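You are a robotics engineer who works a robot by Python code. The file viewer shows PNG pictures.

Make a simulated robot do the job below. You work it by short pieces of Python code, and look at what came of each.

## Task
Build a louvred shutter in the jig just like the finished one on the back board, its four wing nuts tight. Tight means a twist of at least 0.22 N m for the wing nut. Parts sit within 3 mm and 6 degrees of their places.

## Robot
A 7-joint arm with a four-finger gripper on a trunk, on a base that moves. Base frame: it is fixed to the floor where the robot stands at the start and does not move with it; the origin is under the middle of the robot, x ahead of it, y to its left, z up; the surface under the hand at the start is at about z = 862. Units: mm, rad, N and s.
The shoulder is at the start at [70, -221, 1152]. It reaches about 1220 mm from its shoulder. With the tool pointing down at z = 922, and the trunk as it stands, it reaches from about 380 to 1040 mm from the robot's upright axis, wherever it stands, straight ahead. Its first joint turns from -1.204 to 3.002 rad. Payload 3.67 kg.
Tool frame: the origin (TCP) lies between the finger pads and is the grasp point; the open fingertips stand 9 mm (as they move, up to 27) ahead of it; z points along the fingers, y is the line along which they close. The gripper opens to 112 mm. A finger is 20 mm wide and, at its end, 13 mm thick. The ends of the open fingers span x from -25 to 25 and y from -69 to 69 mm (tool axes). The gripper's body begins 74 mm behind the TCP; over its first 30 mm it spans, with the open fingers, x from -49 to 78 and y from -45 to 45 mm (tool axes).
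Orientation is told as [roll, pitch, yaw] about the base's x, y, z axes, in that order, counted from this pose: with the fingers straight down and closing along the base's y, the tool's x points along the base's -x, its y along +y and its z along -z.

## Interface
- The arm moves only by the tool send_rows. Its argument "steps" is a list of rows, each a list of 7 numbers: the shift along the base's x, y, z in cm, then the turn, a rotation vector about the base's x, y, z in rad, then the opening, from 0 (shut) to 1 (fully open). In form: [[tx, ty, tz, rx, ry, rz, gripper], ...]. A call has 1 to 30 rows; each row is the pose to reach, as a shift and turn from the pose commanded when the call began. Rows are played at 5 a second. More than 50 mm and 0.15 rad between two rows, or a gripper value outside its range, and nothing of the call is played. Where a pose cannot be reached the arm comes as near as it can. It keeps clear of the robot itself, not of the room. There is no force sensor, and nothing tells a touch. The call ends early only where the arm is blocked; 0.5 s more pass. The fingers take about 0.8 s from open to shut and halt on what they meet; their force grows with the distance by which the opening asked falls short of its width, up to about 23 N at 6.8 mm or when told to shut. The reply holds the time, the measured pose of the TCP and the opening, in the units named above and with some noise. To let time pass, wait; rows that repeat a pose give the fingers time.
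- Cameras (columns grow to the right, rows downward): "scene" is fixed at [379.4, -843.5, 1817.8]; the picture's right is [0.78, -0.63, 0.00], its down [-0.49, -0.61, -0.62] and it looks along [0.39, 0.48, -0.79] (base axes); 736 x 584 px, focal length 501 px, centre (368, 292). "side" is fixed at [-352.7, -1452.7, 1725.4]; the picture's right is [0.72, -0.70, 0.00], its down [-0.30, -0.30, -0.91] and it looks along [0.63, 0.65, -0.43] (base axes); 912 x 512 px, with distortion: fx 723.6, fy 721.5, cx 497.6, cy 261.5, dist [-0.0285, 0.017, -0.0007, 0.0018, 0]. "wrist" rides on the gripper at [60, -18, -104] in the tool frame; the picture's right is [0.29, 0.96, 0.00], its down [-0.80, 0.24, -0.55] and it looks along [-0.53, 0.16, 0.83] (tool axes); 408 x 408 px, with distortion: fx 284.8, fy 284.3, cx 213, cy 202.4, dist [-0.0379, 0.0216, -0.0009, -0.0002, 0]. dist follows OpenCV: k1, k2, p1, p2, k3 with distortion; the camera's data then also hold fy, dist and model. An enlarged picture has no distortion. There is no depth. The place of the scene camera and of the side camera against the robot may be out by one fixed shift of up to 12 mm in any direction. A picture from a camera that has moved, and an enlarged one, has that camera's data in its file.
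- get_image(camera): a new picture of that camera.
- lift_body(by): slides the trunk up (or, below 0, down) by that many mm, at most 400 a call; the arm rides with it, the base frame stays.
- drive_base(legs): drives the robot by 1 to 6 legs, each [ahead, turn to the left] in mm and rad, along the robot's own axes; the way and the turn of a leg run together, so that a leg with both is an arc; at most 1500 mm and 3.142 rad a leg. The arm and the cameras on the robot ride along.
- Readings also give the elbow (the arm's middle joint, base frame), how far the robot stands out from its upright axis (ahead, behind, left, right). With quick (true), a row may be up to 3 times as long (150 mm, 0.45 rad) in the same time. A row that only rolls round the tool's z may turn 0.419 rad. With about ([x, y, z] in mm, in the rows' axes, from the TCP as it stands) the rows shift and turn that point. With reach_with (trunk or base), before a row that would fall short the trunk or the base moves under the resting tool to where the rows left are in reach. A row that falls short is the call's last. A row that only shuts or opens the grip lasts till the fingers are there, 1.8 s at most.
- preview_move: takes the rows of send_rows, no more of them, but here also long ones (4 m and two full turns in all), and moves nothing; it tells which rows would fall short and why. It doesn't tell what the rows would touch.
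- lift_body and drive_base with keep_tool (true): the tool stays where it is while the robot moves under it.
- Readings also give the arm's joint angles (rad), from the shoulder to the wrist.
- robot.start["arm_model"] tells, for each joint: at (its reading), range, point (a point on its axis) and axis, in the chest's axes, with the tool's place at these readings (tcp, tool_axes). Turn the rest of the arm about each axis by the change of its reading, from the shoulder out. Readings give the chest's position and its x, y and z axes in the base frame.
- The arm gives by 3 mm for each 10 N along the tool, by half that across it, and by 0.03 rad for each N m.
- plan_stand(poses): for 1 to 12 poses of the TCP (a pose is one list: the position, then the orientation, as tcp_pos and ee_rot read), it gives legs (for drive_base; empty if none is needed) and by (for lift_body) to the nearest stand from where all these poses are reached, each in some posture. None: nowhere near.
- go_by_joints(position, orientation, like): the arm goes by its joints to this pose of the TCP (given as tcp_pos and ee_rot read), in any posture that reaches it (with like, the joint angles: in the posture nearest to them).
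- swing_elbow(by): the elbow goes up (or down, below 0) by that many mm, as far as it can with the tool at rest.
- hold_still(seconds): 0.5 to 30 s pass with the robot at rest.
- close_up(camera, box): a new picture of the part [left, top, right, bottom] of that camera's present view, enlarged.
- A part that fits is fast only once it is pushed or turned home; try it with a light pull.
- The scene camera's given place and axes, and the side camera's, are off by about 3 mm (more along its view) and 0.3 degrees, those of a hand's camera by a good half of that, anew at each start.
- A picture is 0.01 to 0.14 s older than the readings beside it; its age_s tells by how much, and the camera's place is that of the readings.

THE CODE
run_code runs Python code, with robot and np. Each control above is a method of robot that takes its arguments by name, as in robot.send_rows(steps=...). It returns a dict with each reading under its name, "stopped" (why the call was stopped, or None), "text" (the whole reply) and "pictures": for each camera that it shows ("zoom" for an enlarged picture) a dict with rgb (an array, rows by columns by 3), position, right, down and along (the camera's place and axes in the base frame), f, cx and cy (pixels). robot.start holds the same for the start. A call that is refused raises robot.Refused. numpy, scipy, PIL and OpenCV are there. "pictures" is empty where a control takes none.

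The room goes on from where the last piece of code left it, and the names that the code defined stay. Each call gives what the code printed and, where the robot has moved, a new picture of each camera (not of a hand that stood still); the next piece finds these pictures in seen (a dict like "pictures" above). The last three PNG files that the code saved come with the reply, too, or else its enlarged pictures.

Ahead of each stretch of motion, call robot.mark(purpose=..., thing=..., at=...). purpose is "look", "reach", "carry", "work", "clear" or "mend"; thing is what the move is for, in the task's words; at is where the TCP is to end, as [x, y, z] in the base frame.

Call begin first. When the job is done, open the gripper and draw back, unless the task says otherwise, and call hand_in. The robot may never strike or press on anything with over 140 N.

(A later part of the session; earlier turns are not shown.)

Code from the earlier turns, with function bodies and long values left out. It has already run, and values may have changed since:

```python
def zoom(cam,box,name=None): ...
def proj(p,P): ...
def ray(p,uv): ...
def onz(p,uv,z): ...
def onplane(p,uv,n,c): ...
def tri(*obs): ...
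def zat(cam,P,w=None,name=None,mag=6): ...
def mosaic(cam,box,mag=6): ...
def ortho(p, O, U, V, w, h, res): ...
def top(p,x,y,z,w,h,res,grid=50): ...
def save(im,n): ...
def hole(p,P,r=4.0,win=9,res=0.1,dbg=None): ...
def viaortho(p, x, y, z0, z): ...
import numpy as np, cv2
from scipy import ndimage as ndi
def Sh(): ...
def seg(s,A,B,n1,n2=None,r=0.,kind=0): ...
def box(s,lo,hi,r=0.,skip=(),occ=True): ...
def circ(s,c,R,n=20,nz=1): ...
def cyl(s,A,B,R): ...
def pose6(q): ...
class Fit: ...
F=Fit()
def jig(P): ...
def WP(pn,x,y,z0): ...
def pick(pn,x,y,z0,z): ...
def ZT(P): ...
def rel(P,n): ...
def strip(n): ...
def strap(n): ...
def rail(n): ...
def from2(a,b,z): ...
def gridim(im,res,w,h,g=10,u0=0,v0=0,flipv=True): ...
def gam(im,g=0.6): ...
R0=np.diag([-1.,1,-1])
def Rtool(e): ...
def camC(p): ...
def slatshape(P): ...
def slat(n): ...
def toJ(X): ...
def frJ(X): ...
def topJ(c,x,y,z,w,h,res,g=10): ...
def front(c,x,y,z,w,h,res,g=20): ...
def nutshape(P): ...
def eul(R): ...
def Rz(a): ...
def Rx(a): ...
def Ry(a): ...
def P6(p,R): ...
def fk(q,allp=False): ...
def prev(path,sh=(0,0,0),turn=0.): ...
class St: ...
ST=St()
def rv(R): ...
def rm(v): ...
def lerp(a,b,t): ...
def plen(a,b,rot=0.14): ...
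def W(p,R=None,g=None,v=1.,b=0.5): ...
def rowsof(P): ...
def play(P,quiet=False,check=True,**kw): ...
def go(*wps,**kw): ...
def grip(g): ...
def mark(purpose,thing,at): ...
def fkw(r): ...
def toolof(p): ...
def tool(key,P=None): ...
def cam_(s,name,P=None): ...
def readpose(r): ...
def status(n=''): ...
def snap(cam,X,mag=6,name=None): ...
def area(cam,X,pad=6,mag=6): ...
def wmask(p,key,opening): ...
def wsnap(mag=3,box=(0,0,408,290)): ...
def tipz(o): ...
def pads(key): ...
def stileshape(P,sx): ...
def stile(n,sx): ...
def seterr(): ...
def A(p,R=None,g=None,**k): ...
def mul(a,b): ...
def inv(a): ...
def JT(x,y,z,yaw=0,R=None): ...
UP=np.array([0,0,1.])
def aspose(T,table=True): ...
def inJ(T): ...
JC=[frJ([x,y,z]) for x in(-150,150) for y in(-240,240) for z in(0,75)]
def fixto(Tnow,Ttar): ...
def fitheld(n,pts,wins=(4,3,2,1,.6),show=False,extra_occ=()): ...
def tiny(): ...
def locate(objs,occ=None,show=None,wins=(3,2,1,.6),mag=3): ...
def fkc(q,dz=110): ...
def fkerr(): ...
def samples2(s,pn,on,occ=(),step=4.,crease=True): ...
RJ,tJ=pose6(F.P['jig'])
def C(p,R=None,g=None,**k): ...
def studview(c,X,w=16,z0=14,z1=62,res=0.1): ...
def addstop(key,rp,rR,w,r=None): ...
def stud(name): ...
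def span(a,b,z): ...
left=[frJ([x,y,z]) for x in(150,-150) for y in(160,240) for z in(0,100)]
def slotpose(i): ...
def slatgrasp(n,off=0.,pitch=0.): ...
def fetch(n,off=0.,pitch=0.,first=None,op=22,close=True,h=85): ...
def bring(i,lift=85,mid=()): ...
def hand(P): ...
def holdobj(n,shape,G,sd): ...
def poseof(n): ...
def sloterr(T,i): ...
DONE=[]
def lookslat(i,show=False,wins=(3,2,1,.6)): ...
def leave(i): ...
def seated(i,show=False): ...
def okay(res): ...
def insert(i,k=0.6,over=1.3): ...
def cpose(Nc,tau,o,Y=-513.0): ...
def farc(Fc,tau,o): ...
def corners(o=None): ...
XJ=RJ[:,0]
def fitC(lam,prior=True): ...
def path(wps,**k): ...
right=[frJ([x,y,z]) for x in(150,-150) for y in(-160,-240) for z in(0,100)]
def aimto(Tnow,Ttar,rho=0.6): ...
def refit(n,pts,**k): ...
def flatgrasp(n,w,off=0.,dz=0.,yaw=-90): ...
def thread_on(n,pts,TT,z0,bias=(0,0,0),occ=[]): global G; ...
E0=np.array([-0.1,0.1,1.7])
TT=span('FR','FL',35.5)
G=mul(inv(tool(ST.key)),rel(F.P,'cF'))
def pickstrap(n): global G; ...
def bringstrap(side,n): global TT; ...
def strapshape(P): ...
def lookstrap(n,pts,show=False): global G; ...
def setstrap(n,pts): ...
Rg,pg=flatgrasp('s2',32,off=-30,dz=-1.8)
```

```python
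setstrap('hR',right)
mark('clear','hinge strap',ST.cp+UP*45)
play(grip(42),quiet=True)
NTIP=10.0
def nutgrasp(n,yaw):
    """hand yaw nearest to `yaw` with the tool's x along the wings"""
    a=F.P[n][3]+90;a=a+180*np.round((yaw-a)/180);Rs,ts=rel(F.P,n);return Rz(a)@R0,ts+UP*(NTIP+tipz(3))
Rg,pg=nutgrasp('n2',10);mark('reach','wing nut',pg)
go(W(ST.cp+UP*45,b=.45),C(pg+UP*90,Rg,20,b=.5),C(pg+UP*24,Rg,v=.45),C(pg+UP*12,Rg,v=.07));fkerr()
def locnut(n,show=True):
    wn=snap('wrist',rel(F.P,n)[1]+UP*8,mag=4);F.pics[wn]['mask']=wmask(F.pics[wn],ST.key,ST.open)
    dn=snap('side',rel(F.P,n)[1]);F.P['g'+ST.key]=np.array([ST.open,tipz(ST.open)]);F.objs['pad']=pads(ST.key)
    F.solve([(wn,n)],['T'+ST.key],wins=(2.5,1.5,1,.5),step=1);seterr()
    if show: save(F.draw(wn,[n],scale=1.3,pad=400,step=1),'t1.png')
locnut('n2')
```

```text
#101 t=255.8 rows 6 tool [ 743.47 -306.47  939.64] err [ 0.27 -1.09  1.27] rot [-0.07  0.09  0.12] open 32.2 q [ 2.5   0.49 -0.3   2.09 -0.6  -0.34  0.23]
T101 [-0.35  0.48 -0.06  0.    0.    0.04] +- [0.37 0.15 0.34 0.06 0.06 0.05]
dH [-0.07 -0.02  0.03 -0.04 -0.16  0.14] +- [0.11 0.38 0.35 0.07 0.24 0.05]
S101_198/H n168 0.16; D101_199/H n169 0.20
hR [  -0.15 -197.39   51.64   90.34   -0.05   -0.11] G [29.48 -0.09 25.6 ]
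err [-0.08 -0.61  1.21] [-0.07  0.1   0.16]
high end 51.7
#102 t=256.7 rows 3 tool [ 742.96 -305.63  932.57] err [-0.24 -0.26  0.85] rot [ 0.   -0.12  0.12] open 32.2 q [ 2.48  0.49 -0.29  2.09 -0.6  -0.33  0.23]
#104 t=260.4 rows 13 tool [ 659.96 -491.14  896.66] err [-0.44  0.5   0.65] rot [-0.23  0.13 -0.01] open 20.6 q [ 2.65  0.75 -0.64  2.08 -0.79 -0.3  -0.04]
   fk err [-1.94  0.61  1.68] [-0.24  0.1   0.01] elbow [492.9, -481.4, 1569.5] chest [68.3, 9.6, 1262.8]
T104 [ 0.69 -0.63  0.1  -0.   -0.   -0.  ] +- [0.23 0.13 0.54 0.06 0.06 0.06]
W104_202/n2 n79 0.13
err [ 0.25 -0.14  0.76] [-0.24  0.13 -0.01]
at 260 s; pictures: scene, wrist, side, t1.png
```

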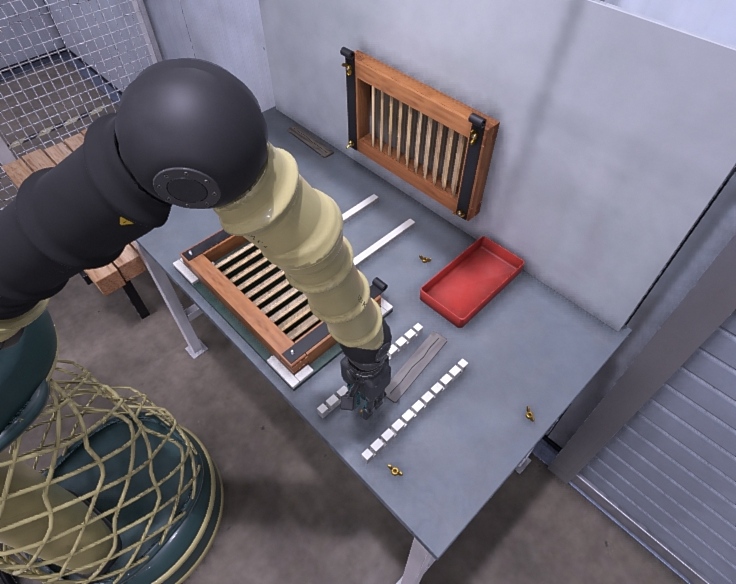

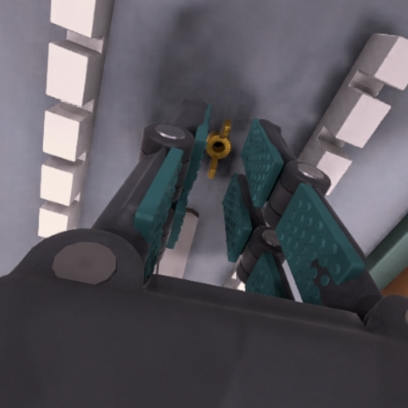

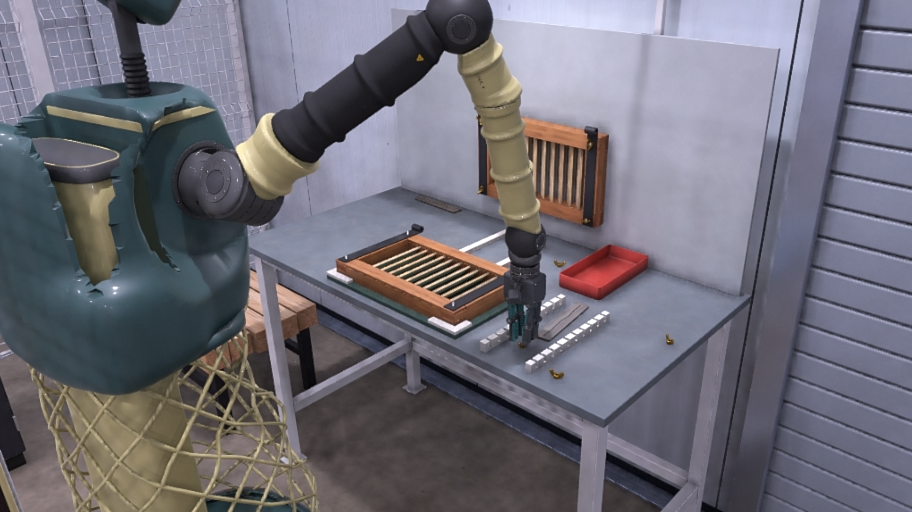

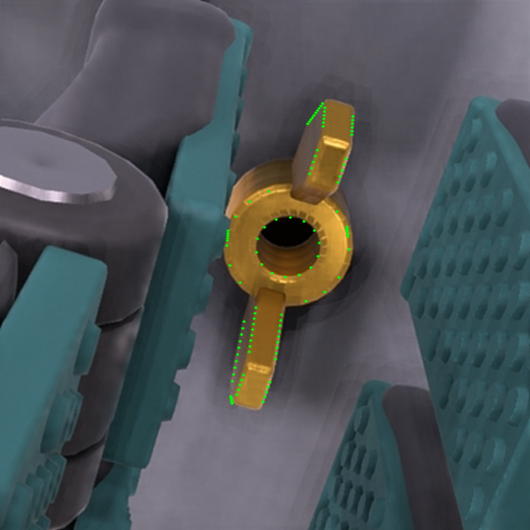

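```python
def picknut(n):
    global G
    e=E0+0.6*(ST.ep-E0)
    P=path([W(pg-e,Rg,v=.08)]);P.append((P[-1][0],P[-1][1],0));play(P)
    G=mul(inv(tool(ST.key)),rel(F.P,n));print('G',G[1],'open',ST.open)
    G=(R0.T@Rz(-90),np.array([G[1][0],0,G[1][2]]))
def nutshape2(P):
    s=nutshape(P);R=P['nutdim'][0]
    for a in np.linspace(0,2*np.pi,20,endpoint=False):
        e=np.array([np.cos(a),np.sin(a),0]);t=np.array([-e[1],e[0],0])*0.3;seg(s,R*e-t,R*e+t,[0,0,-1],e)
    return s
def studtop(k): p=stud(k);p[2]=tJ[2]+56.5;return p
def bringnut(k,yaw,lift=95):
    Rt=Rz(yaw)@R0;pt=studtop(k)-Rt@G[1];mark('carry','wing nut',pt)
    go(W(ST.cp+UP*lift,rm(rv(Rt@ST.cR.T)*0.15)@ST.cR,v=.7,b=.45),C(pt+UP*32,Rt,b=.6),C(pt+UP*11,Rt,v=.25),C(pt+UP*3.5,Rt,v=.06));fkerr()
def looknut(k,show=True,sd=(.15,.8,1.,1,.7,.7),wrist=True):
    global G
    holdobj('H',nutshape2,G,sd);X=studtop(k)
    sn=snap('scene',X);dn=snap('side',X);prs=[(sn,'H'),(dn,'H')];keep=[]
    if wrist:
        wn=snap('wrist',poseof('H')[1]+UP*8,mag=4);F.pics[wn]['mask']=wmask(F.pics[wn],ST.key,ST.open)
    F.solve(prs,['T'+ST.key,'dH'],wins=(2,1.5,1,.6),occ=['hand'],step=1)
    T=poseof('H');G=mul(inv(tool(ST.key)),T);print('nut - stud top',(T[1]-X)@RJ,'G',G[1]);seterr()
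    if show:
        ims=[]
        for p in(sn,dn):
            uv=proj(F.cam(p),X+UP*6)[0].astype(int);ims.append(F.draw(p,['H'],occ=['hand'],scale=4,boxp=(uv[0]-60,uv[1]-60,uv[0]+60,uv[1]+60),step=1.5))
        if wrist: ims.append(cv2.resize(F.draw(wn,['H'],scale=1,pad=400,step=1),(480,480)))
        save(np.hstack(ims),'t1.png')
    return T
picknut('n2');assert 1.5<ST.open<5
bringnut('NR',95)
looknut('NR');print(ST.r['text'])
```

```text
#105 t=262.0 rows 5 tool [ 659.57 -491.29  886.59] err [-0.62  0.21  2.03] rot [-0.01  0.04 -0.03] open 3.3 q [ 2.64  0.77 -0.63  2.07 -0.83 -0.29 -0.  ]
G [-0.71 -0.36 36.23] open 3.3
#106 t=265.8 rows 17 tool [ 604.27 -319.27  958.27] err [-0.81  0.05  1.3 ] rot [ 0.19 -0.05  0.03] open 3.3 q [ 2.72  0.58 -0.44  2.4  -1.26 -0.29 -0.78]
   fk err [-2.53  0.62  3.15] [ 0.15 -0.18 -0.07] elbow [480.1, -408.7, 1637.3] chest [68.1, 9.5, 1263.2]
T106 [ 0.03 -0.06 -0.06 -0.   -0.   -0.  ] +- [0.49 0.54 0.53 0.06 0.06 0.06]
dH [ 0.   -0.11 -0.16  0.03  0.01 -0.  ] +- [0.15 0.61 0.61 0.99 0.7  0.7 ]
D106_205/H n9 0.12
nut - stud top [-0.64 -0.06  2.88] G [-0.59 -0.   36.39]
err [-0.78 -0.02  1.24] [ 0.19 -0.05  0.03]
Traceback (most recent call last):
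  File "code87", line 34, in <module>
    looknut('NR');print(ST.r['text'])
    ~~~~~~~^^^^^^
  File "code87", line 28, in looknut
    uv=proj(F.cam(p),X+UP*6)[0].astype(int);ims.append(F.draw(p,['H'],occ=['hand'],scale=4,boxp=(uv[0]-60,uv[1]-60,uv[0]+60,uv[1]+60),step=1.5))
                                                       ~~~~~~^^^^^^^^^^^^^^^^^^^^^^^^^^^^^^^^^^^^^^^^^^^^^^^^^^^^^^^^^^^^^^^^^^^^^^^^^^^^^^^^^^
ValueError: zero-size array to reduction operation minimum which has no identity
at 266 s; pictures: scene, wrist, side, 1395_zoom.png, 1396_zoom.png, 1397_zoom.png
```

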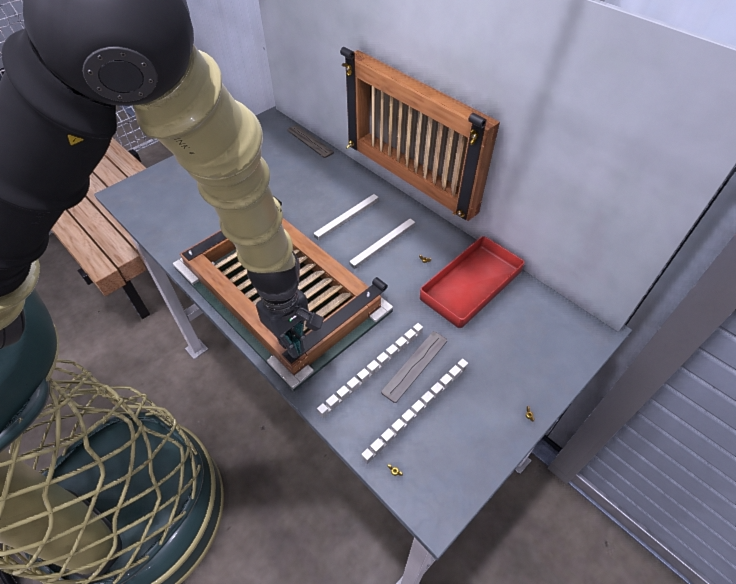

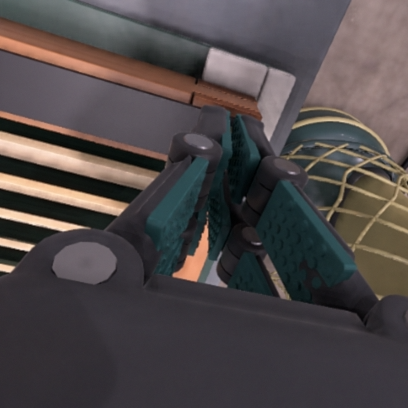

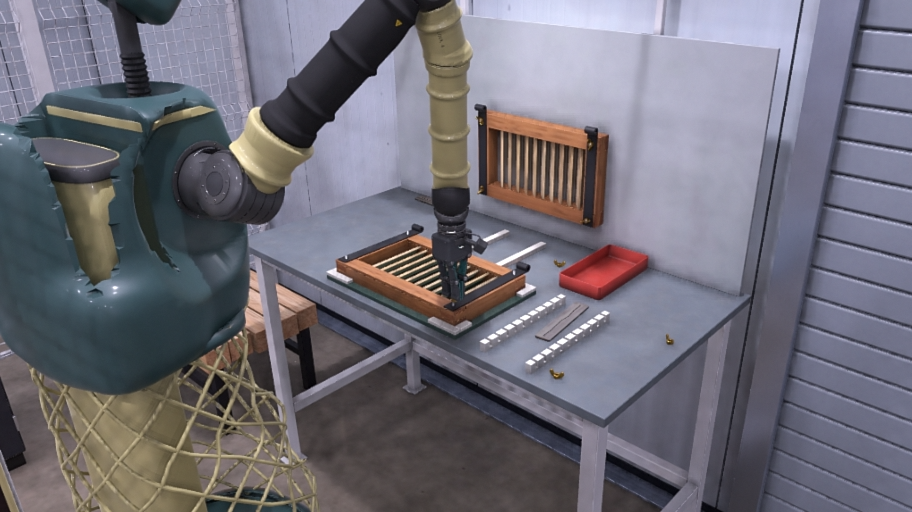

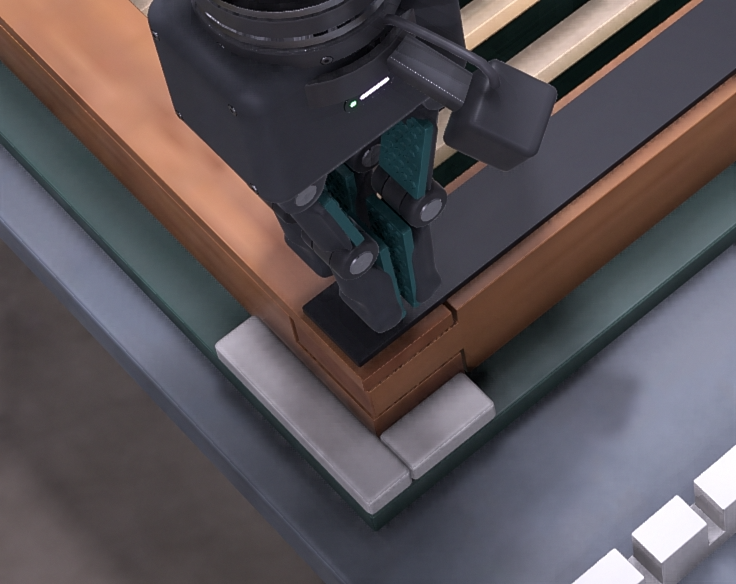

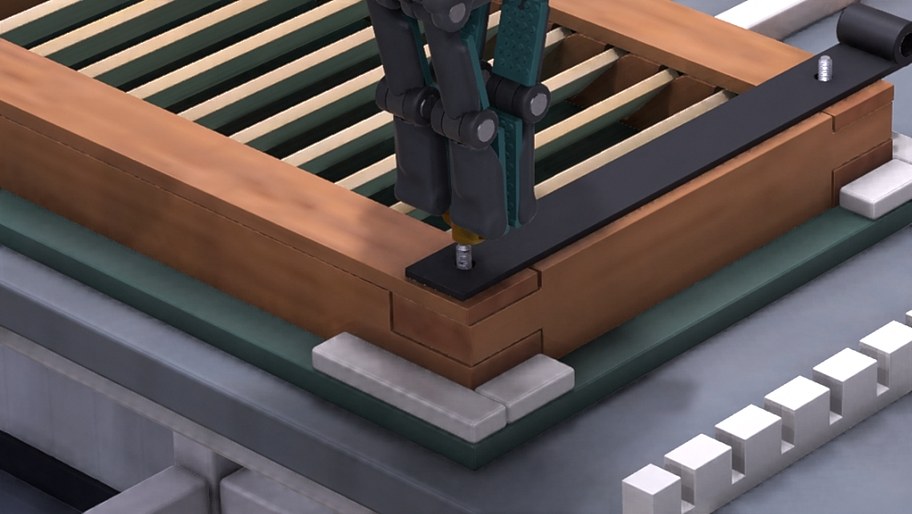

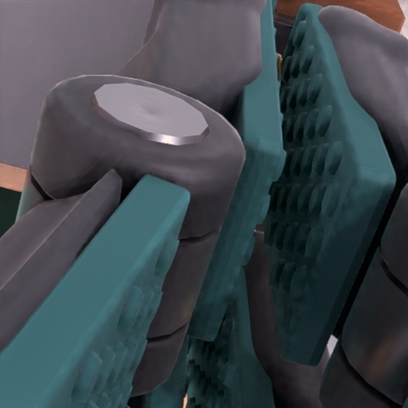

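```python
def hand(P):
    s=Sh();o=ST.open/2;tz=tipz(ST.open);seg(s,[0,0,-100],[0,0,-101],[1,0,0])
    B=[([-40,-40,-175],[40,40,-72]),([45,-40,-135],[88,3,-88]),([-62,-25,-165],[-40,25,-95]),([-45,-45,-300],[45,45,-170]),([-26,-o-19,-75],[26,o+19,tz-40])]
    for a,b in((-25.2,-4.8),(4.8,25.2)):
        for k in(-1,1): B+=[([a,k*o,tz-45],[b,k*(o+12.8),tz-3]),([a,k*o,tz-4],[b,k*(o+9),tz])]
    for lo,hi in B: s['box'].append((np.minimum(lo,hi).astype(float),np.maximum(lo,hi).astype(float)))
    return s,tool(ST.key,P)
F.objs['hand']=hand
ENV=['stN','stF','rL','rR','cN','cF','hL','hR']
F.P['hR']=aspose(TT);F.P['hR'][2]+=0.8;F.prior['hR']=(F.P['hR'].copy(),[2,2,1,.5,.3,.3])
fitheld('hR',right,wins=(1.5,1,.6),extra_occ=['hand'])
def studs(P):
    s=Sh()
    for k in('FL','FR','NL','NR'):
        p=stud(k);p[2]=tJ[2];cyl(s,p+UP*48.5,p+UP*54.5,3.0);s['box'].append((p+[-2.5,-2.5,0],p+[2.5,2.5,56]))
    return s,(np.eye(3),np.zeros(3))
F.objs['studs']=studs
def looknut(k,show=True,sd=(.15,.8,1.,1,.7,.7)):
    global G
    holdobj('H',nutshape2,G,sd);X=studtop(k)
    wn=wsnap(3);env=ENV+['jig'];F.solve([(wn,o) for o in env],['T'+ST.key],wins=(2,1,.6),occ=ENV,step=2.5,verbose=False);Mw=list(F.Ms)
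    print('; '.join('%s n%d %.2f'%(M['on'],len(M['i']),np.median(abs(F.resid(M,F.P,{})))) for M in Mw),F.P['T'+ST.key])
    sn=snap('scene',X);dn=snap('side',X)
    F.solve([(sn,'H'),(dn,'H')],['T'+ST.key,'dH'],wins=(1.5,1,.6),occ=['hand','studs'],step=1,keep=Mw)
    T=poseof('H');G=mul(inv(tool(ST.key)),T);print('nut - stud top',(T[1]-X)@RJ,'G',G[1]);seterr()
    if show:
        uv=proj(F.cam(dn),X+UP*4)[0].astype(int)
        a=F.draw(dn,['H','studs'],occ=['hand'],scale=5,boxp=(uv[0]-45,uv[1]-45,uv[0]+45,uv[1]+45),step=1.5)
        b=cv2.resize(F.draw(wn,env,occ=ENV,boxp=(0,0,1224,870),step=3),(633,450),interpolation=cv2.INTER_AREA);save(np.hstack([a,b]),'t1.png')
    else: tiny()
    return T
G=(G[0],np.array([-0.71,0,36.23]));F.P['T'+ST.key]=np.zeros(6)
T=looknut('NR');print(ST.r['text'])
```

```text
hR [ 713.98 -308.37   56.29   95.2    -0.04    0.03] +- [0.11 0.1  0.1  0.04 0.04 0.17]
S106_207/hR n154 0.13; D106_208/hR n184 0.13
hR in jig [   0.18 -196.99   44.21   90.3    -0.04    0.03]
stN n36 0.13; rR n105 0.20; cN n4 0.15; hR n41 0.18; jig n83 0.25 [ 0.88 -0.46  0.02  0.05 -0.01 -0.05]
T106 [ 0.9  -0.47  0.04  0.05 -0.01 -0.05] +- [0.16 0.11 0.29 0.05 0.06 0.04]
dH [ 0.01 -0.33 -0.05  0.13 -0.01 -0.1 ] +- [0.15 0.34 0.42 0.96 0.69 0.69]
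D106_212/H n27 0.48
nut - stud top [ 0.21 -0.72  3.09] G [-0.38 -0.01 36.28]
err [ 0.09 -0.43  1.34] [ 0.24 -0.07 -0.03]
time_s: 265.8
tcp_pos: [604.7, -319.1, 957.9]
ee_rot: [0.0, -0.003, 1.659]
opening: 3.3
joint angles: [2.716, 0.579, -0.442, 2.395, -1.265, -0.288, -0.784]
elbow: [480.1, -408.7, 1637.3]
joints allow a turn about the tool's z of: [6.283, -2.269]
trunk travel left (down, up): [-710.0, 130.0]
robot x, y, heading: [71.2, 5.2, 0.286]
stands out: [487.0, 280.0, 300.0, 610.0]
chest position: [68.1, 9.5, 1263.2]
chest axes: [[0.9594, 0.2821, 0.0001], [-0.2821, 0.9594, 0.0007], [0.0001, -0.0007, 1.0]]
at 266 s; pictures: t1.png
```

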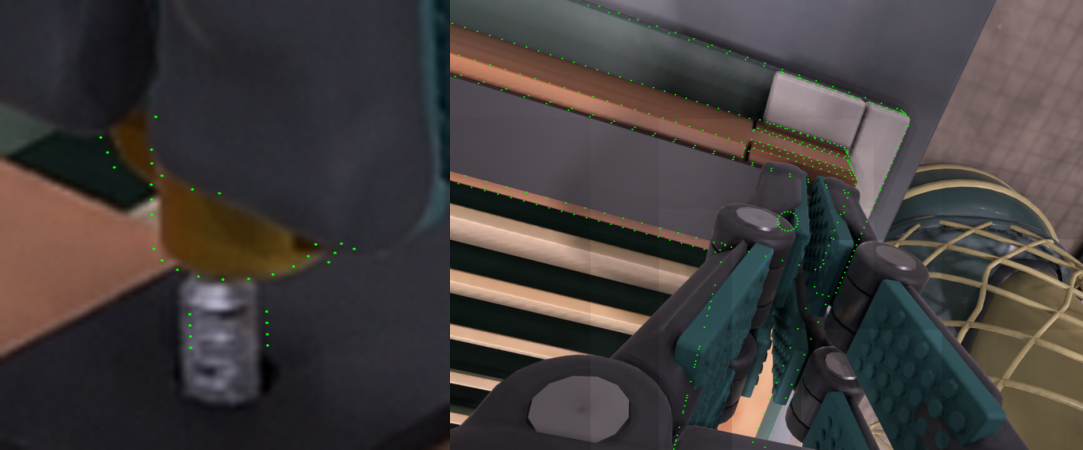

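```python
sA=area('scene',JC,pad=0);dA=area('side',JC,pad=0)
for n in('stN','stF'):
    F.prior[n]=(F.P[n].copy(),[1,1,.1,.2,.02,.1])
F.solve([(p,n) for p in(sA,dA) for n in('stN','stF')],[('stN',[0,1,3]),('stF',[0,1,3])],wins=(1.2,.8,.6),occ=ENV+['hand']+DONE,step=2.5)
print({k:toJ(stud(k))[:2] for k in('FL','FR','NL','NR')})
def studoff(pn,k,z0=49,z1=53.5):
    c=F.cam(pn);X=stud(k);v=X-c['position'];v[2]=0;v/=np.linalg.norm(v);u=np.array([v[1],-v[0],0])
    im=ortho(c,[X[0],X[1],tJ[2]+(z0+z1)/2],u,[0,0,-1],14,z1-z0,0.05).astype(float).mean(0)
    g=np.linalg.norm(ndi.gaussian_filter1d(im,3,axis=0,order=1),axis=1);x=(np.arange(len(g))+.5)*.05-7
    l=np.where((x>-4.3)&(x<-1.9))[0];r=np.where((x>1.9)&(x<4.3))[0]
    sc=[(np.sqrt(np.interp(o-2.9,x,g)*np.interp(o+2.9,x,g)),o) for o in np.arange(-1.6,1.6,.05)];o=max(sc)[1]
    return u,o,ortho(c,[X[0],X[1],tJ[2]+52],u,[0,0,-1],14,16,0.1)
ims=[]
for k in('FL','FR','NL','NR'):
    a=studoff(sA,k);b=studoff(dA,k);print(k,'scene',a[0]@RJ,round(a[1],2),'side',b[0]@RJ,round(b[1],2))
    for o,im in((a[1],a[2]),(b[1],b[2])):
        im=gam(im).copy()
        for e in(-3,3): cv2.line(im,(int(70+10*(o+e)),60),(int(70+10*(o+e)),110),(0,255,0),1)
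        ims.append(im)
save(np.hstack(ims),'t1.png')
```

```text
stN [ 587.56 -120.62   11.91 -175.08    0.01    0.09] +- [0.04 0.1  0.02]
stF [ 806.82 -102.26   11.9  -175.03    0.      0.19] +- [0.08 0.1  0.03]
S106_213/stN n198 0.26; S106_213/stF n75 0.19; D106_214/stN n158 0.15; D106_214/stF n97 0.17
{'FL': array([110.04, 198.45]), 'FR': array([ 110.51, -197.55]), 'NL': array([-109.85,  198.87]), 'NR': array([-109.66, -197.13])}
FL scene [ 0.88 -0.47  0.  ] -0.5 side [ 0.75 -0.66  0.  ] 0.45
FR scene [ 0.72 -0.69  0.  ] -0.05 side [ 0.64 -0.77  0.  ] 0.0
NL scene [ 0.96 -0.28  0.  ] 0.0 side [ 0.81 -0.59  0.  ] 0.05
NR scene [ 0.89 -0.46  0.  ] -0.55 side [ 0.71 -0.71  0.  ] 0.0
at 266 s; pictures: t1.png
```

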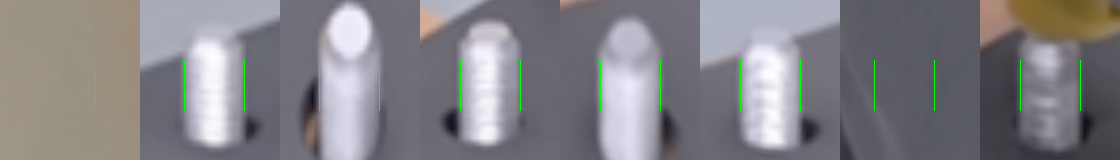

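```python
F.solve([(p,n) for p in(sA,dA) for n in('rR','cN','cF','rL')],[(n,[0,1,3]) for n in('rR','cN','cF','rL')],wins=(1.2,.8,.6),occ=ENV+['hand']+DONE,step=2.5,verbose=False)
for n in ENV: print(n,inJ(rel(F.P,n)))
G=(G[0],np.array([0.2,0,36.23]))
T=looknut('NR',sd=(.3,1,1.,2,1,1))
```

```text
stN [-109.75    0.87   -0.17 -179.97    0.01    0.09]
stF [ 110.27    0.45   -0.19 -179.93    0.      0.19]
rL [ -0.   198.08   0.65 -89.93   0.     0.  ]
rR [   0.82 -197.2     0.22  -89.97    0.03   -0.1 ]
cN [-109.52    1.18   35.8     0.06    0.05   -0.16]
cF [111.02   0.66  36.03   0.06   0.01   0.02]
hL [  0.4  197.18  44.49  89.93  -0.02  -0.14]
hR [   0.18 -196.99   44.21   90.3    -0.04    0.03]
stN n33 0.27; rR n104 0.09; cN n6 0.40; hR n42 0.23; jig n85 0.32 [ 0.9  -0.5   0.06  0.03 -0.02 -0.07]
T106 [ 0.94 -0.52  0.14  0.03 -0.02 -0.07] +- [0.16 0.11 0.29 0.05 0.06 0.04]
dH [ 0.04 -0.24  0.25  0.49 -0.04 -0.16] +- [0.28 0.42 0.45 1.66 0.95 0.9 ]
D106_216/H n25 0.17
nut - stud top [ 0.59 -2.26  3.48] G [ 0.44 -0.04 35.98]
err [ 0.13 -0.47  1.43] [ 0.22 -0.08 -0.04]
at 266 s; pictures: t1.png
```

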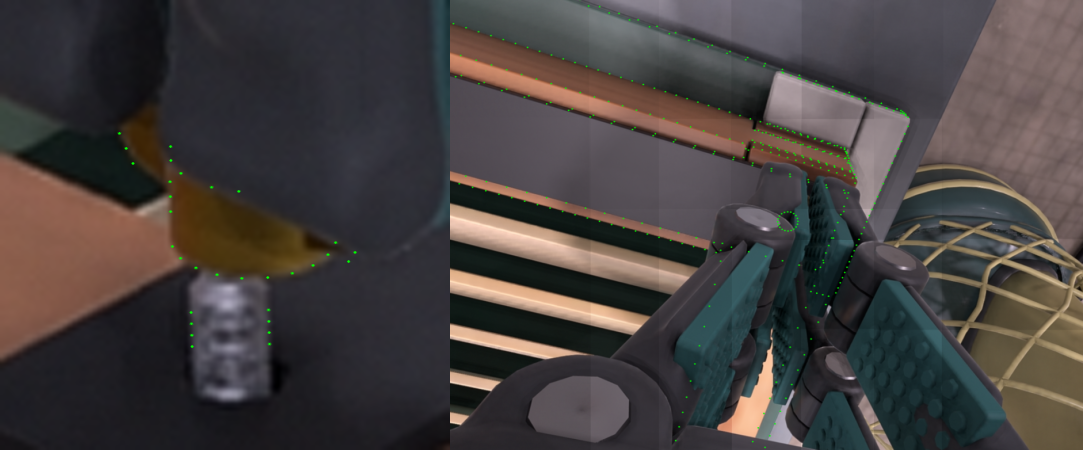

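```python
d=studtop('NR')-T[1];e=ST.ep-E0;c=ST.cp+d+0.4*e*[1,1,0]
go(W(c+UP*1.5,v=.03,b=.3),W(c-UP*2.2,v=.025));fkerr()
T=looknut('NR',sd=(.2,.4,.7,2,1,1))
```

```text
#107 t=267.0 rows 6 tool [ 604.89 -315.37  954.53] err [0.5  1.98 3.23] rot [ 0.22 -0.18  0.06] open 3.3 q [ 2.69  0.57 -0.43  2.39 -1.27 -0.27 -0.77]
   fk err [0.84 1.84 3.69] [ 0.24 -0.13 -0.02] elbow [486.9, -402.9, 1633.3] chest [70.1, 10.0, 1262.5]
stN n34 0.12; rR n100 0.22; cN n24 0.22; hR n39 0.22; jig n81 0.15 [ 0.97 -1.28 -0.15 -0.01 -0.03 -0.04]
T107 [ 1.01 -1.3  -0.09 -0.01 -0.03 -0.04] +- [0.15 0.1  0.25 0.05 0.06 0.04]
dH [ 0.02 -0.05  0.15  0.57  0.03 -0.2 ] +- [0.19 0.28 0.36 1.6  0.94 0.9 ]
D107_220/H n23 0.11
nut - stud top [ 1.65  0.73 -0.34] G [ 0.49 -0.06 35.83]
err [1.51 0.67 3.14] [ 0.21 -0.21  0.02]
at 267 s; pictures: scene, wrist, side, t1.png
```

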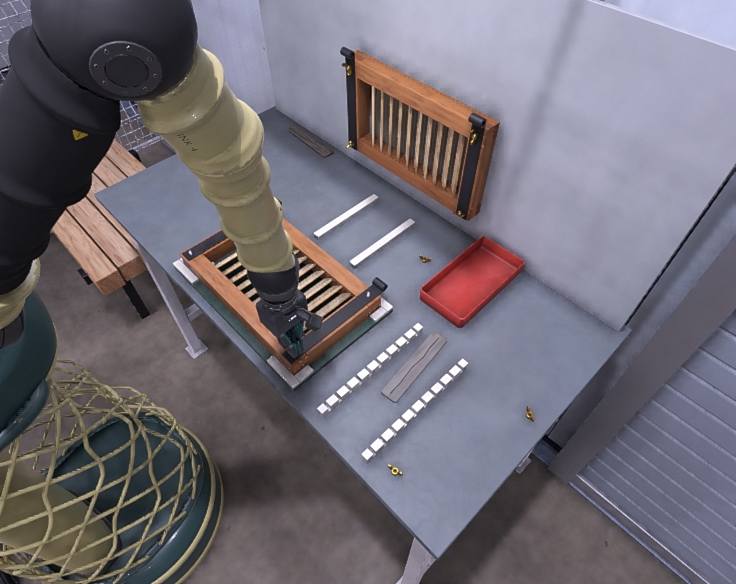

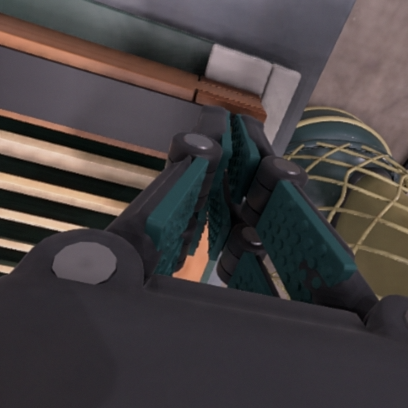

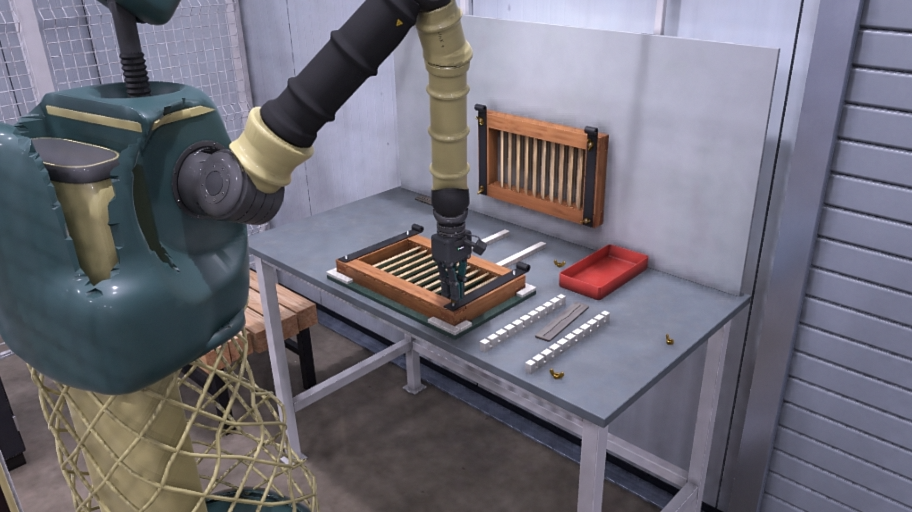

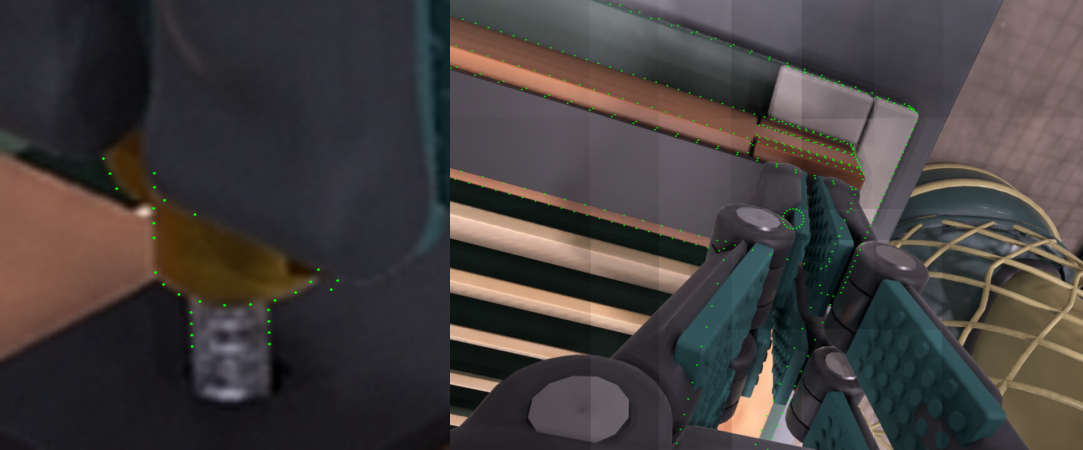

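```python
d=(studtop('NR')-T[1])*[1,1,0];c=ST.cp.copy()
go(W(c+d*0.85+UP*0.6,v=.02,b=.2),W(c+d*0.85-UP*0.7,v=.02));fkerr()
T=looknut('NR',sd=(.2,.4,.7,2,1,1))
```

```text
#108 t=267.9 rows 3 tool [ 602.78 -317.15  951.91] err [-0.27  0.93  1.31] rot [ 0.24 -0.08  0.02] open 3.3 q [ 2.69  0.57 -0.44  2.4  -1.28 -0.26 -0.76]
   fk err [-2.28  0.57  2.12] [ 0.22 -0.06  0.05] elbow [488.5, -404.3, 1636.3] chest [67.8, 9.2, 1262.7]
stN n29 0.27; rR n93 0.20; cN n9 0.10; hR n39 0.31; jig n80 0.16 [ 1.35 -1.1  -0.3   0.02 -0.03 -0.06]
T108 [ 1.34 -1.1  -0.34  0.03 -0.03 -0.06] +- [0.15 0.1  0.27 0.05 0.06 0.04]
dH [-0.    0.02 -0.02  0.67 -0.05 -0.25] +- [0.19 0.28 0.37 1.62 0.95 0.9 ]
D108_224/H n22 0.13
nut - stud top [-0.33 -0.64 -3.23] G [ 0.48 -0.06 35.85]
err [ 1.06 -0.17  0.97] [ 0.26 -0.11 -0.04]
at 268 s; pictures: scene, wrist, side, t1.png
```

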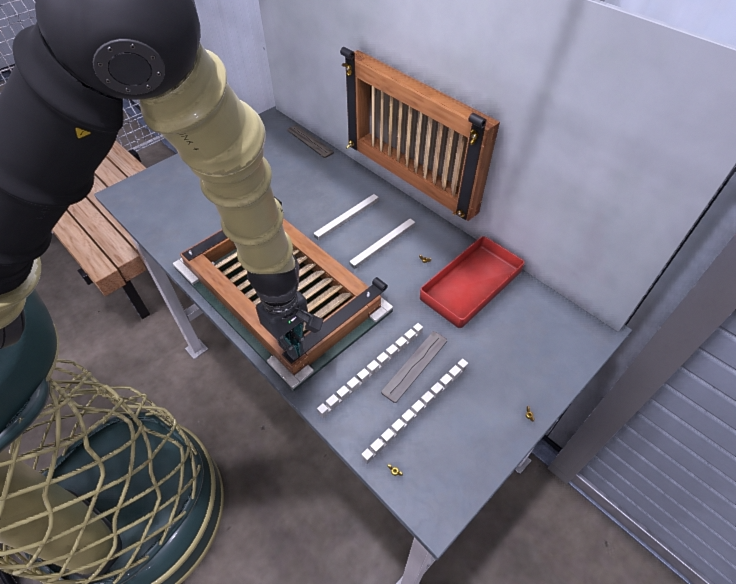

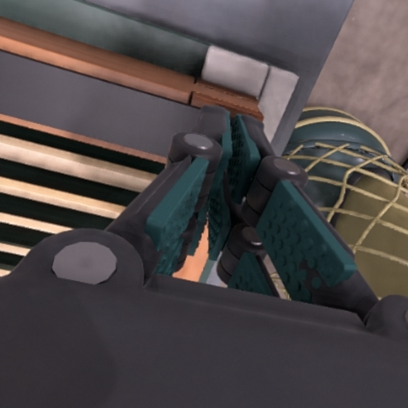

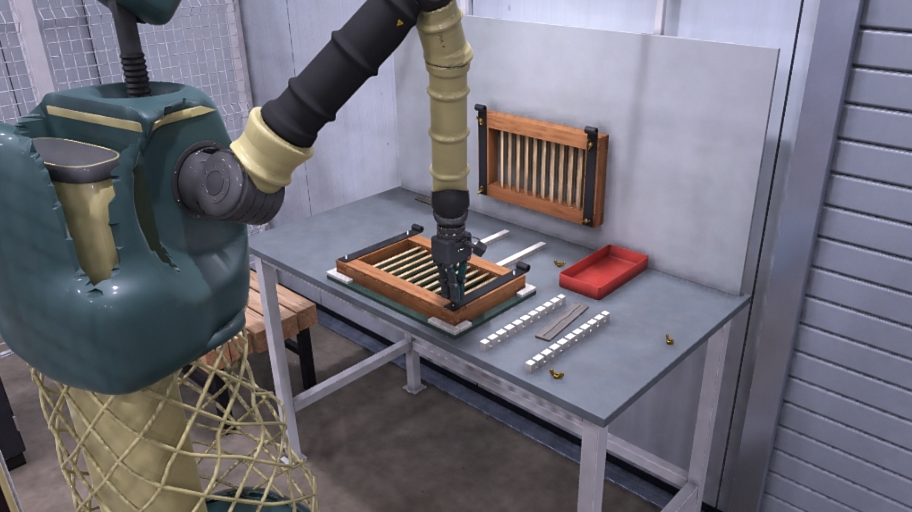

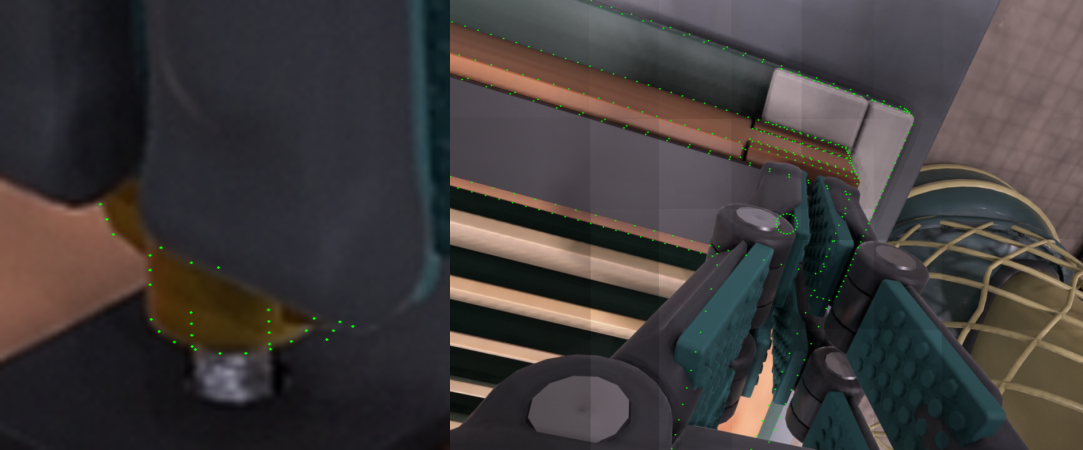

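```python
E0=np.array([0.25,0.0,1.5])
def roll(p,R,ang,g):
    n=int(np.ceil(abs(np.radians(ang))/0.415));return [(p,Rz(ang*(i+1)/n)@R,g) for i in range(n)]
X=studtop('NR');mark('work','wing nut',ST.p-UP*3)
c=np.array([X[0]-E0[0],X[1]-E0[1]+0.2,ST.cp[2]-2.0])
P=[(c,ST.cR,0)]+roll(c,ST.cR,-180,0)
play(P);fkerr();print(ST.r['text'])
T=looknut('NR',sd=(.3,.8,1.2,2,1,1))
```

```text
#109 t=270.1 rows 9 tool [ 603.38 -318.4   950.55] err [-0.92 -0.71  1.95] rot [-0.32  0.22 -0.36] open 3.3 q [ 2.55  0.34 -0.51  2.39  0.26 -0.09  0.92]
   fk err [ 1.07 -1.16  2.21] [-0.38  0.19 -0.33] elbow [535.6, -278.1, 1649.6] chest [70.5, 9.2, 1261.8]
time_s: 270.1
tcp_pos: [603.9, -318.4, 950.8]
ee_rot: [-0.004, -0.006, -1.49]
opening: 3.3
joint angles: [2.552, 0.335, -0.506, 2.389, 0.258, -0.089, 0.92]
elbow: [535.6, -278.1, 1649.6]
joints allow a turn about the tool's z of: [3.142, -5.411]
trunk travel left (down, up): [-710.0, 130.0]
robot x, y, heading: [71.2, 5.2, 0.286]
stands out: [485.0, 280.0, 300.0, 529.0]
chest position: [70.5, 9.2, 1261.8]
chest axes: [[0.9595, 0.2818, 0.0], [-0.2818, 0.9595, 0.0008], [0.0002, -0.0007, 1.0]]
stN n16 0.08; rR n57 0.15; cN n11 0.08; hR n32 0.20; jig n43 0.15 [ 1.69  0.77 -0.12  0.   -0.04  0.  ]
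T109 [ 1.69  0.76 -0.18  0.   -0.04  0.  ] +- [0.09 0.13 0.33 0.06 0.06 0.05]
dH [ 0.    0.14 -0.47 -1.14 -0.06 -0.31] +- [0.28 0.4  0.46 1.75 0.97 0.93]
D109_228/H n24 0.33
nut - stud top [ 0.34  0.34 -4.88] G [ 0.32 -0.06 36.31]
err [0.77 0.05 1.77] [-0.32  0.18 -0.35]
at 270 s; pictures: scene, wrist, side, t1.png
```

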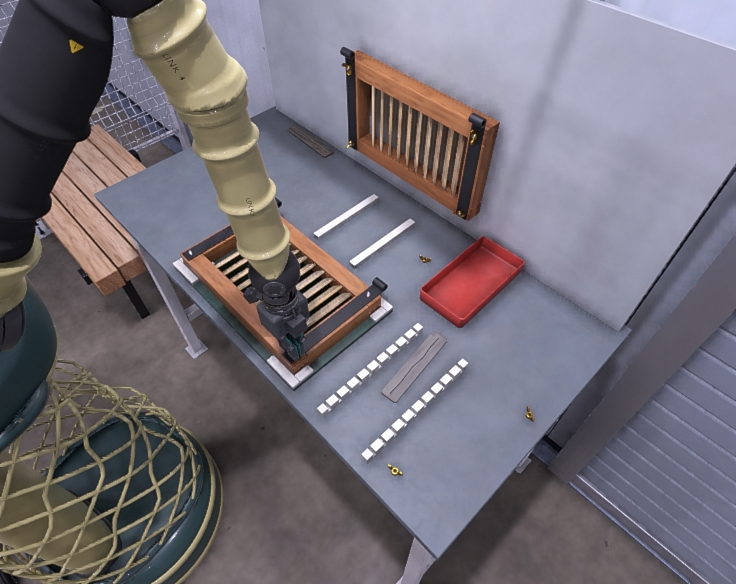

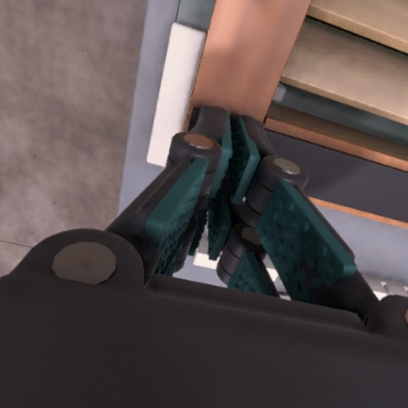

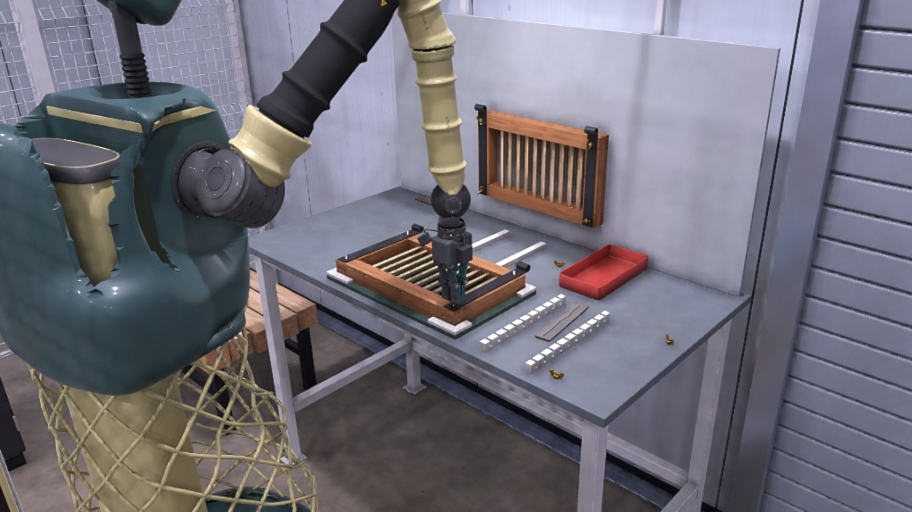

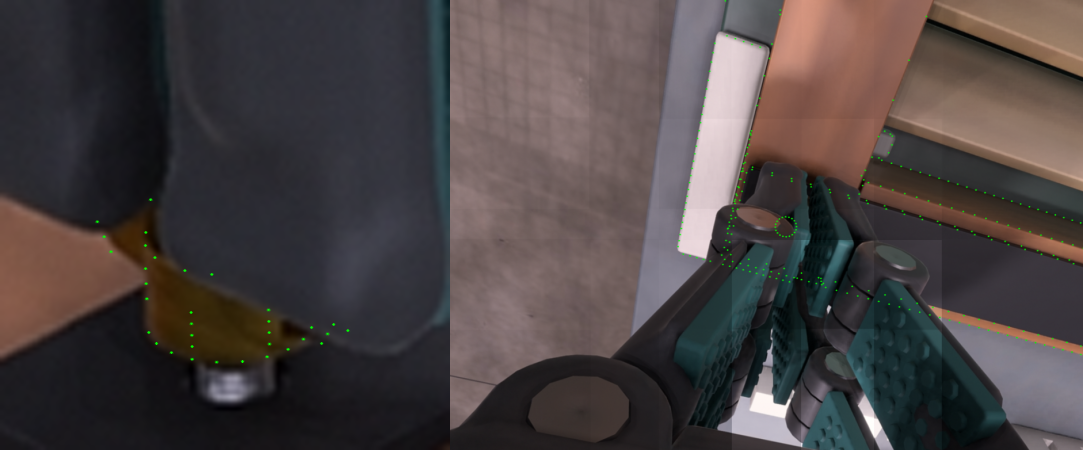

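```python
import inspect
X=studtop('NR')
dn=snap('side',X);sn=snap('scene',X);wn=wsnap(3)
def crop(n,X,r=45,s=6):
    c=F.cam(n);uv=proj(c,X)[0].astype(int);im=F.pics[n]['rgb'] if 'rgb' in F.pics[n] else c['rgb']
    a=im[max(uv[1]-r,0):uv[1]+r,max(uv[0]-r,0):uv[0]+r];return cv2.resize(a,None,fx=s,fy=s,interpolation=cv2.INTER_CUBIC)
save(np.hstack([crop(dn,X,60,5),crop(sn,X,60,5)]),'t1.png');save(F.pics[wn]['rgb'],'t2.png')
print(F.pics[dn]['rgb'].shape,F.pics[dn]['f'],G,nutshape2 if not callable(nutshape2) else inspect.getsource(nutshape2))
```

```text
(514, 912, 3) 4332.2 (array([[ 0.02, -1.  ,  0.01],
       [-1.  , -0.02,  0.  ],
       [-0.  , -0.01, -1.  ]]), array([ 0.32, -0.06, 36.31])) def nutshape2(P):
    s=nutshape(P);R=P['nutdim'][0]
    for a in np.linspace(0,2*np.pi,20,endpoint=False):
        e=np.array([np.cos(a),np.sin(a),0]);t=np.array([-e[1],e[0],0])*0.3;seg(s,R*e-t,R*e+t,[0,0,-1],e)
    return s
at 270 s; pictures: t1.png, t2.png
```

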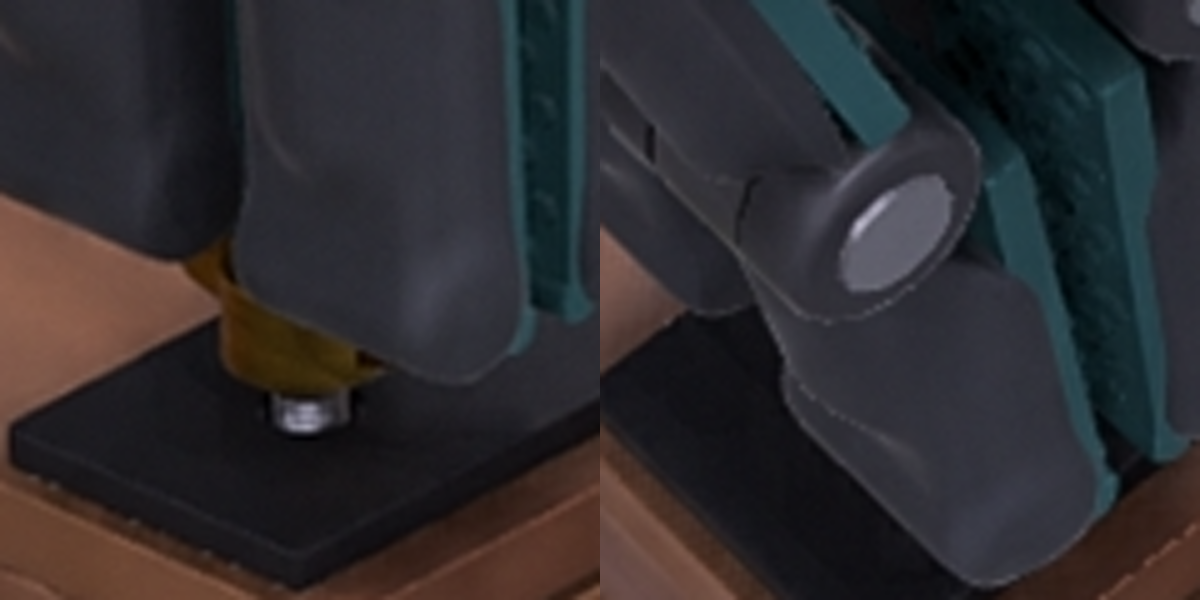

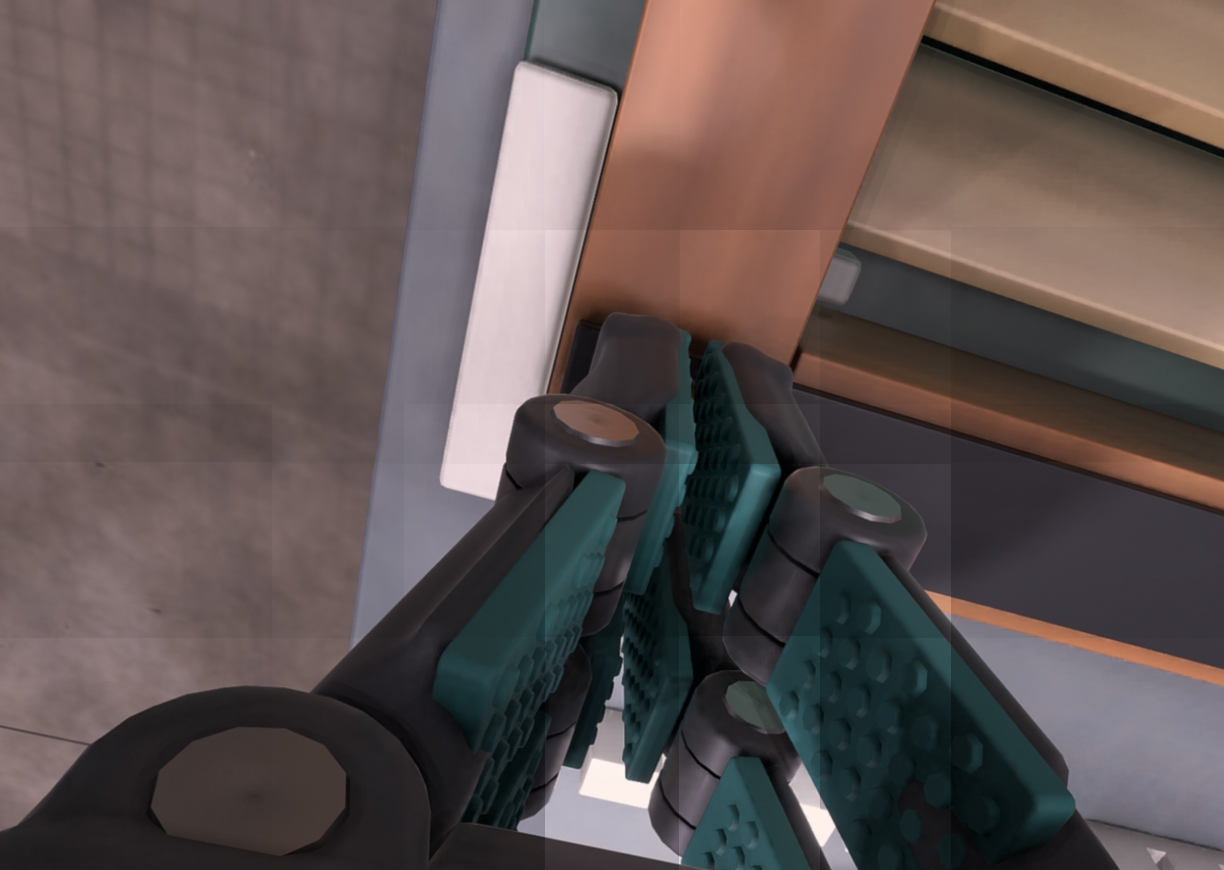

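```python
def nuth(k,cam='side',show=None,n=2):
    """height (jig z) of the nut's underside and its sideways offset, from the hub's lower front edge"""
    X=stud(k);out=[]
    for i in range(n):
        pn=snap(cam,[X[0],X[1],tJ[2]+52]);c=F.cam(pn)
        v=X-c['position'];el=np.arctan2(-(tJ[2]+50-c['position'][2]),np.hypot(v[0],v[1]));v[2]=0;v/=np.linalg.norm(v);u=np.array([v[1],-v[0],0])
        im=ortho(c,[X[0],X[1],tJ[2]+52],u,[0,0,-1],24,30,0.05).astype(float)
        y=(im[...,0]+im[...,1])/2-im[...,2]*1.15;y=ndi.gaussian_filter(y,3)
        xs=(np.arange(im.shape[1])+.5)*.05-12;zs=52+15-(np.arange(im.shape[0])+.5)*.05
        gz=-np.gradient(y,axis=0);gx=np.gradient(y,axis=1);best=(-1,0,0);R=6.4
        a=np.radians(np.arange(-70,71,5))
        for o in np.arange(-1.5,1.51,.1):
            for z in np.arange(45,58,.05):
                px=(o+R*np.sin(a)+12)/.05-.5;pz=(67-(z-R*np.cos(a)*np.tan(el)))/.05-.5
                nx=np.sin(a)*np.tan(el);nz=np.cos(a);nn=np.hypot(nx,nz)
                s=(ndi.map_coordinates(gz,[pz,px],order=1)*nz/nn-ndi.map_coordinates(gx,[pz,px],order=1)*nx/nn).mean()
                if s>best[0]: best=(s,o,z)
        out.append(best)
    out=np.array(out);print(k,'nut underside z %.2f  off %.2f  score %.2f'%(out[:,2].mean(),out[:,1].mean(),out[:,0].mean()),out[:,2])
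    im=np.clip(im*1.6,0,255).astype(np.uint8).copy()
    for aa in a[::3]: cv2.circle(im,(int((best[1]+R*np.sin(aa)+12)/.05),int((67-(best[2]-R*np.cos(aa)*np.tan(el)))/.05)),1,(0,255,0),-1)
    if show: save(im,show)
    else: tiny()
    return out[:,2].mean()
h0=nuth('NR',show='t1.png')
print(ST.cp,ST.p,toJ(ST.cp),toJ(stud('NR')))
P=roll(ST.cp-UP*0.6,ST.cR,-180,0)
print(robot.preview_move(steps=rowsof(P))['text'])
```

```text
NR nut underside z 51.95  off 0.15  score 1.31 [51.95 51.95]
[ 604.3  -317.69  948.6 ] [ 603.38 -318.4   950.55] [-109.89 -196.91   86.15] [-109.66 -197.13   -0.12]
every row is in reach
at 270 s; pictures: scene, wrist, side, t1.png
```

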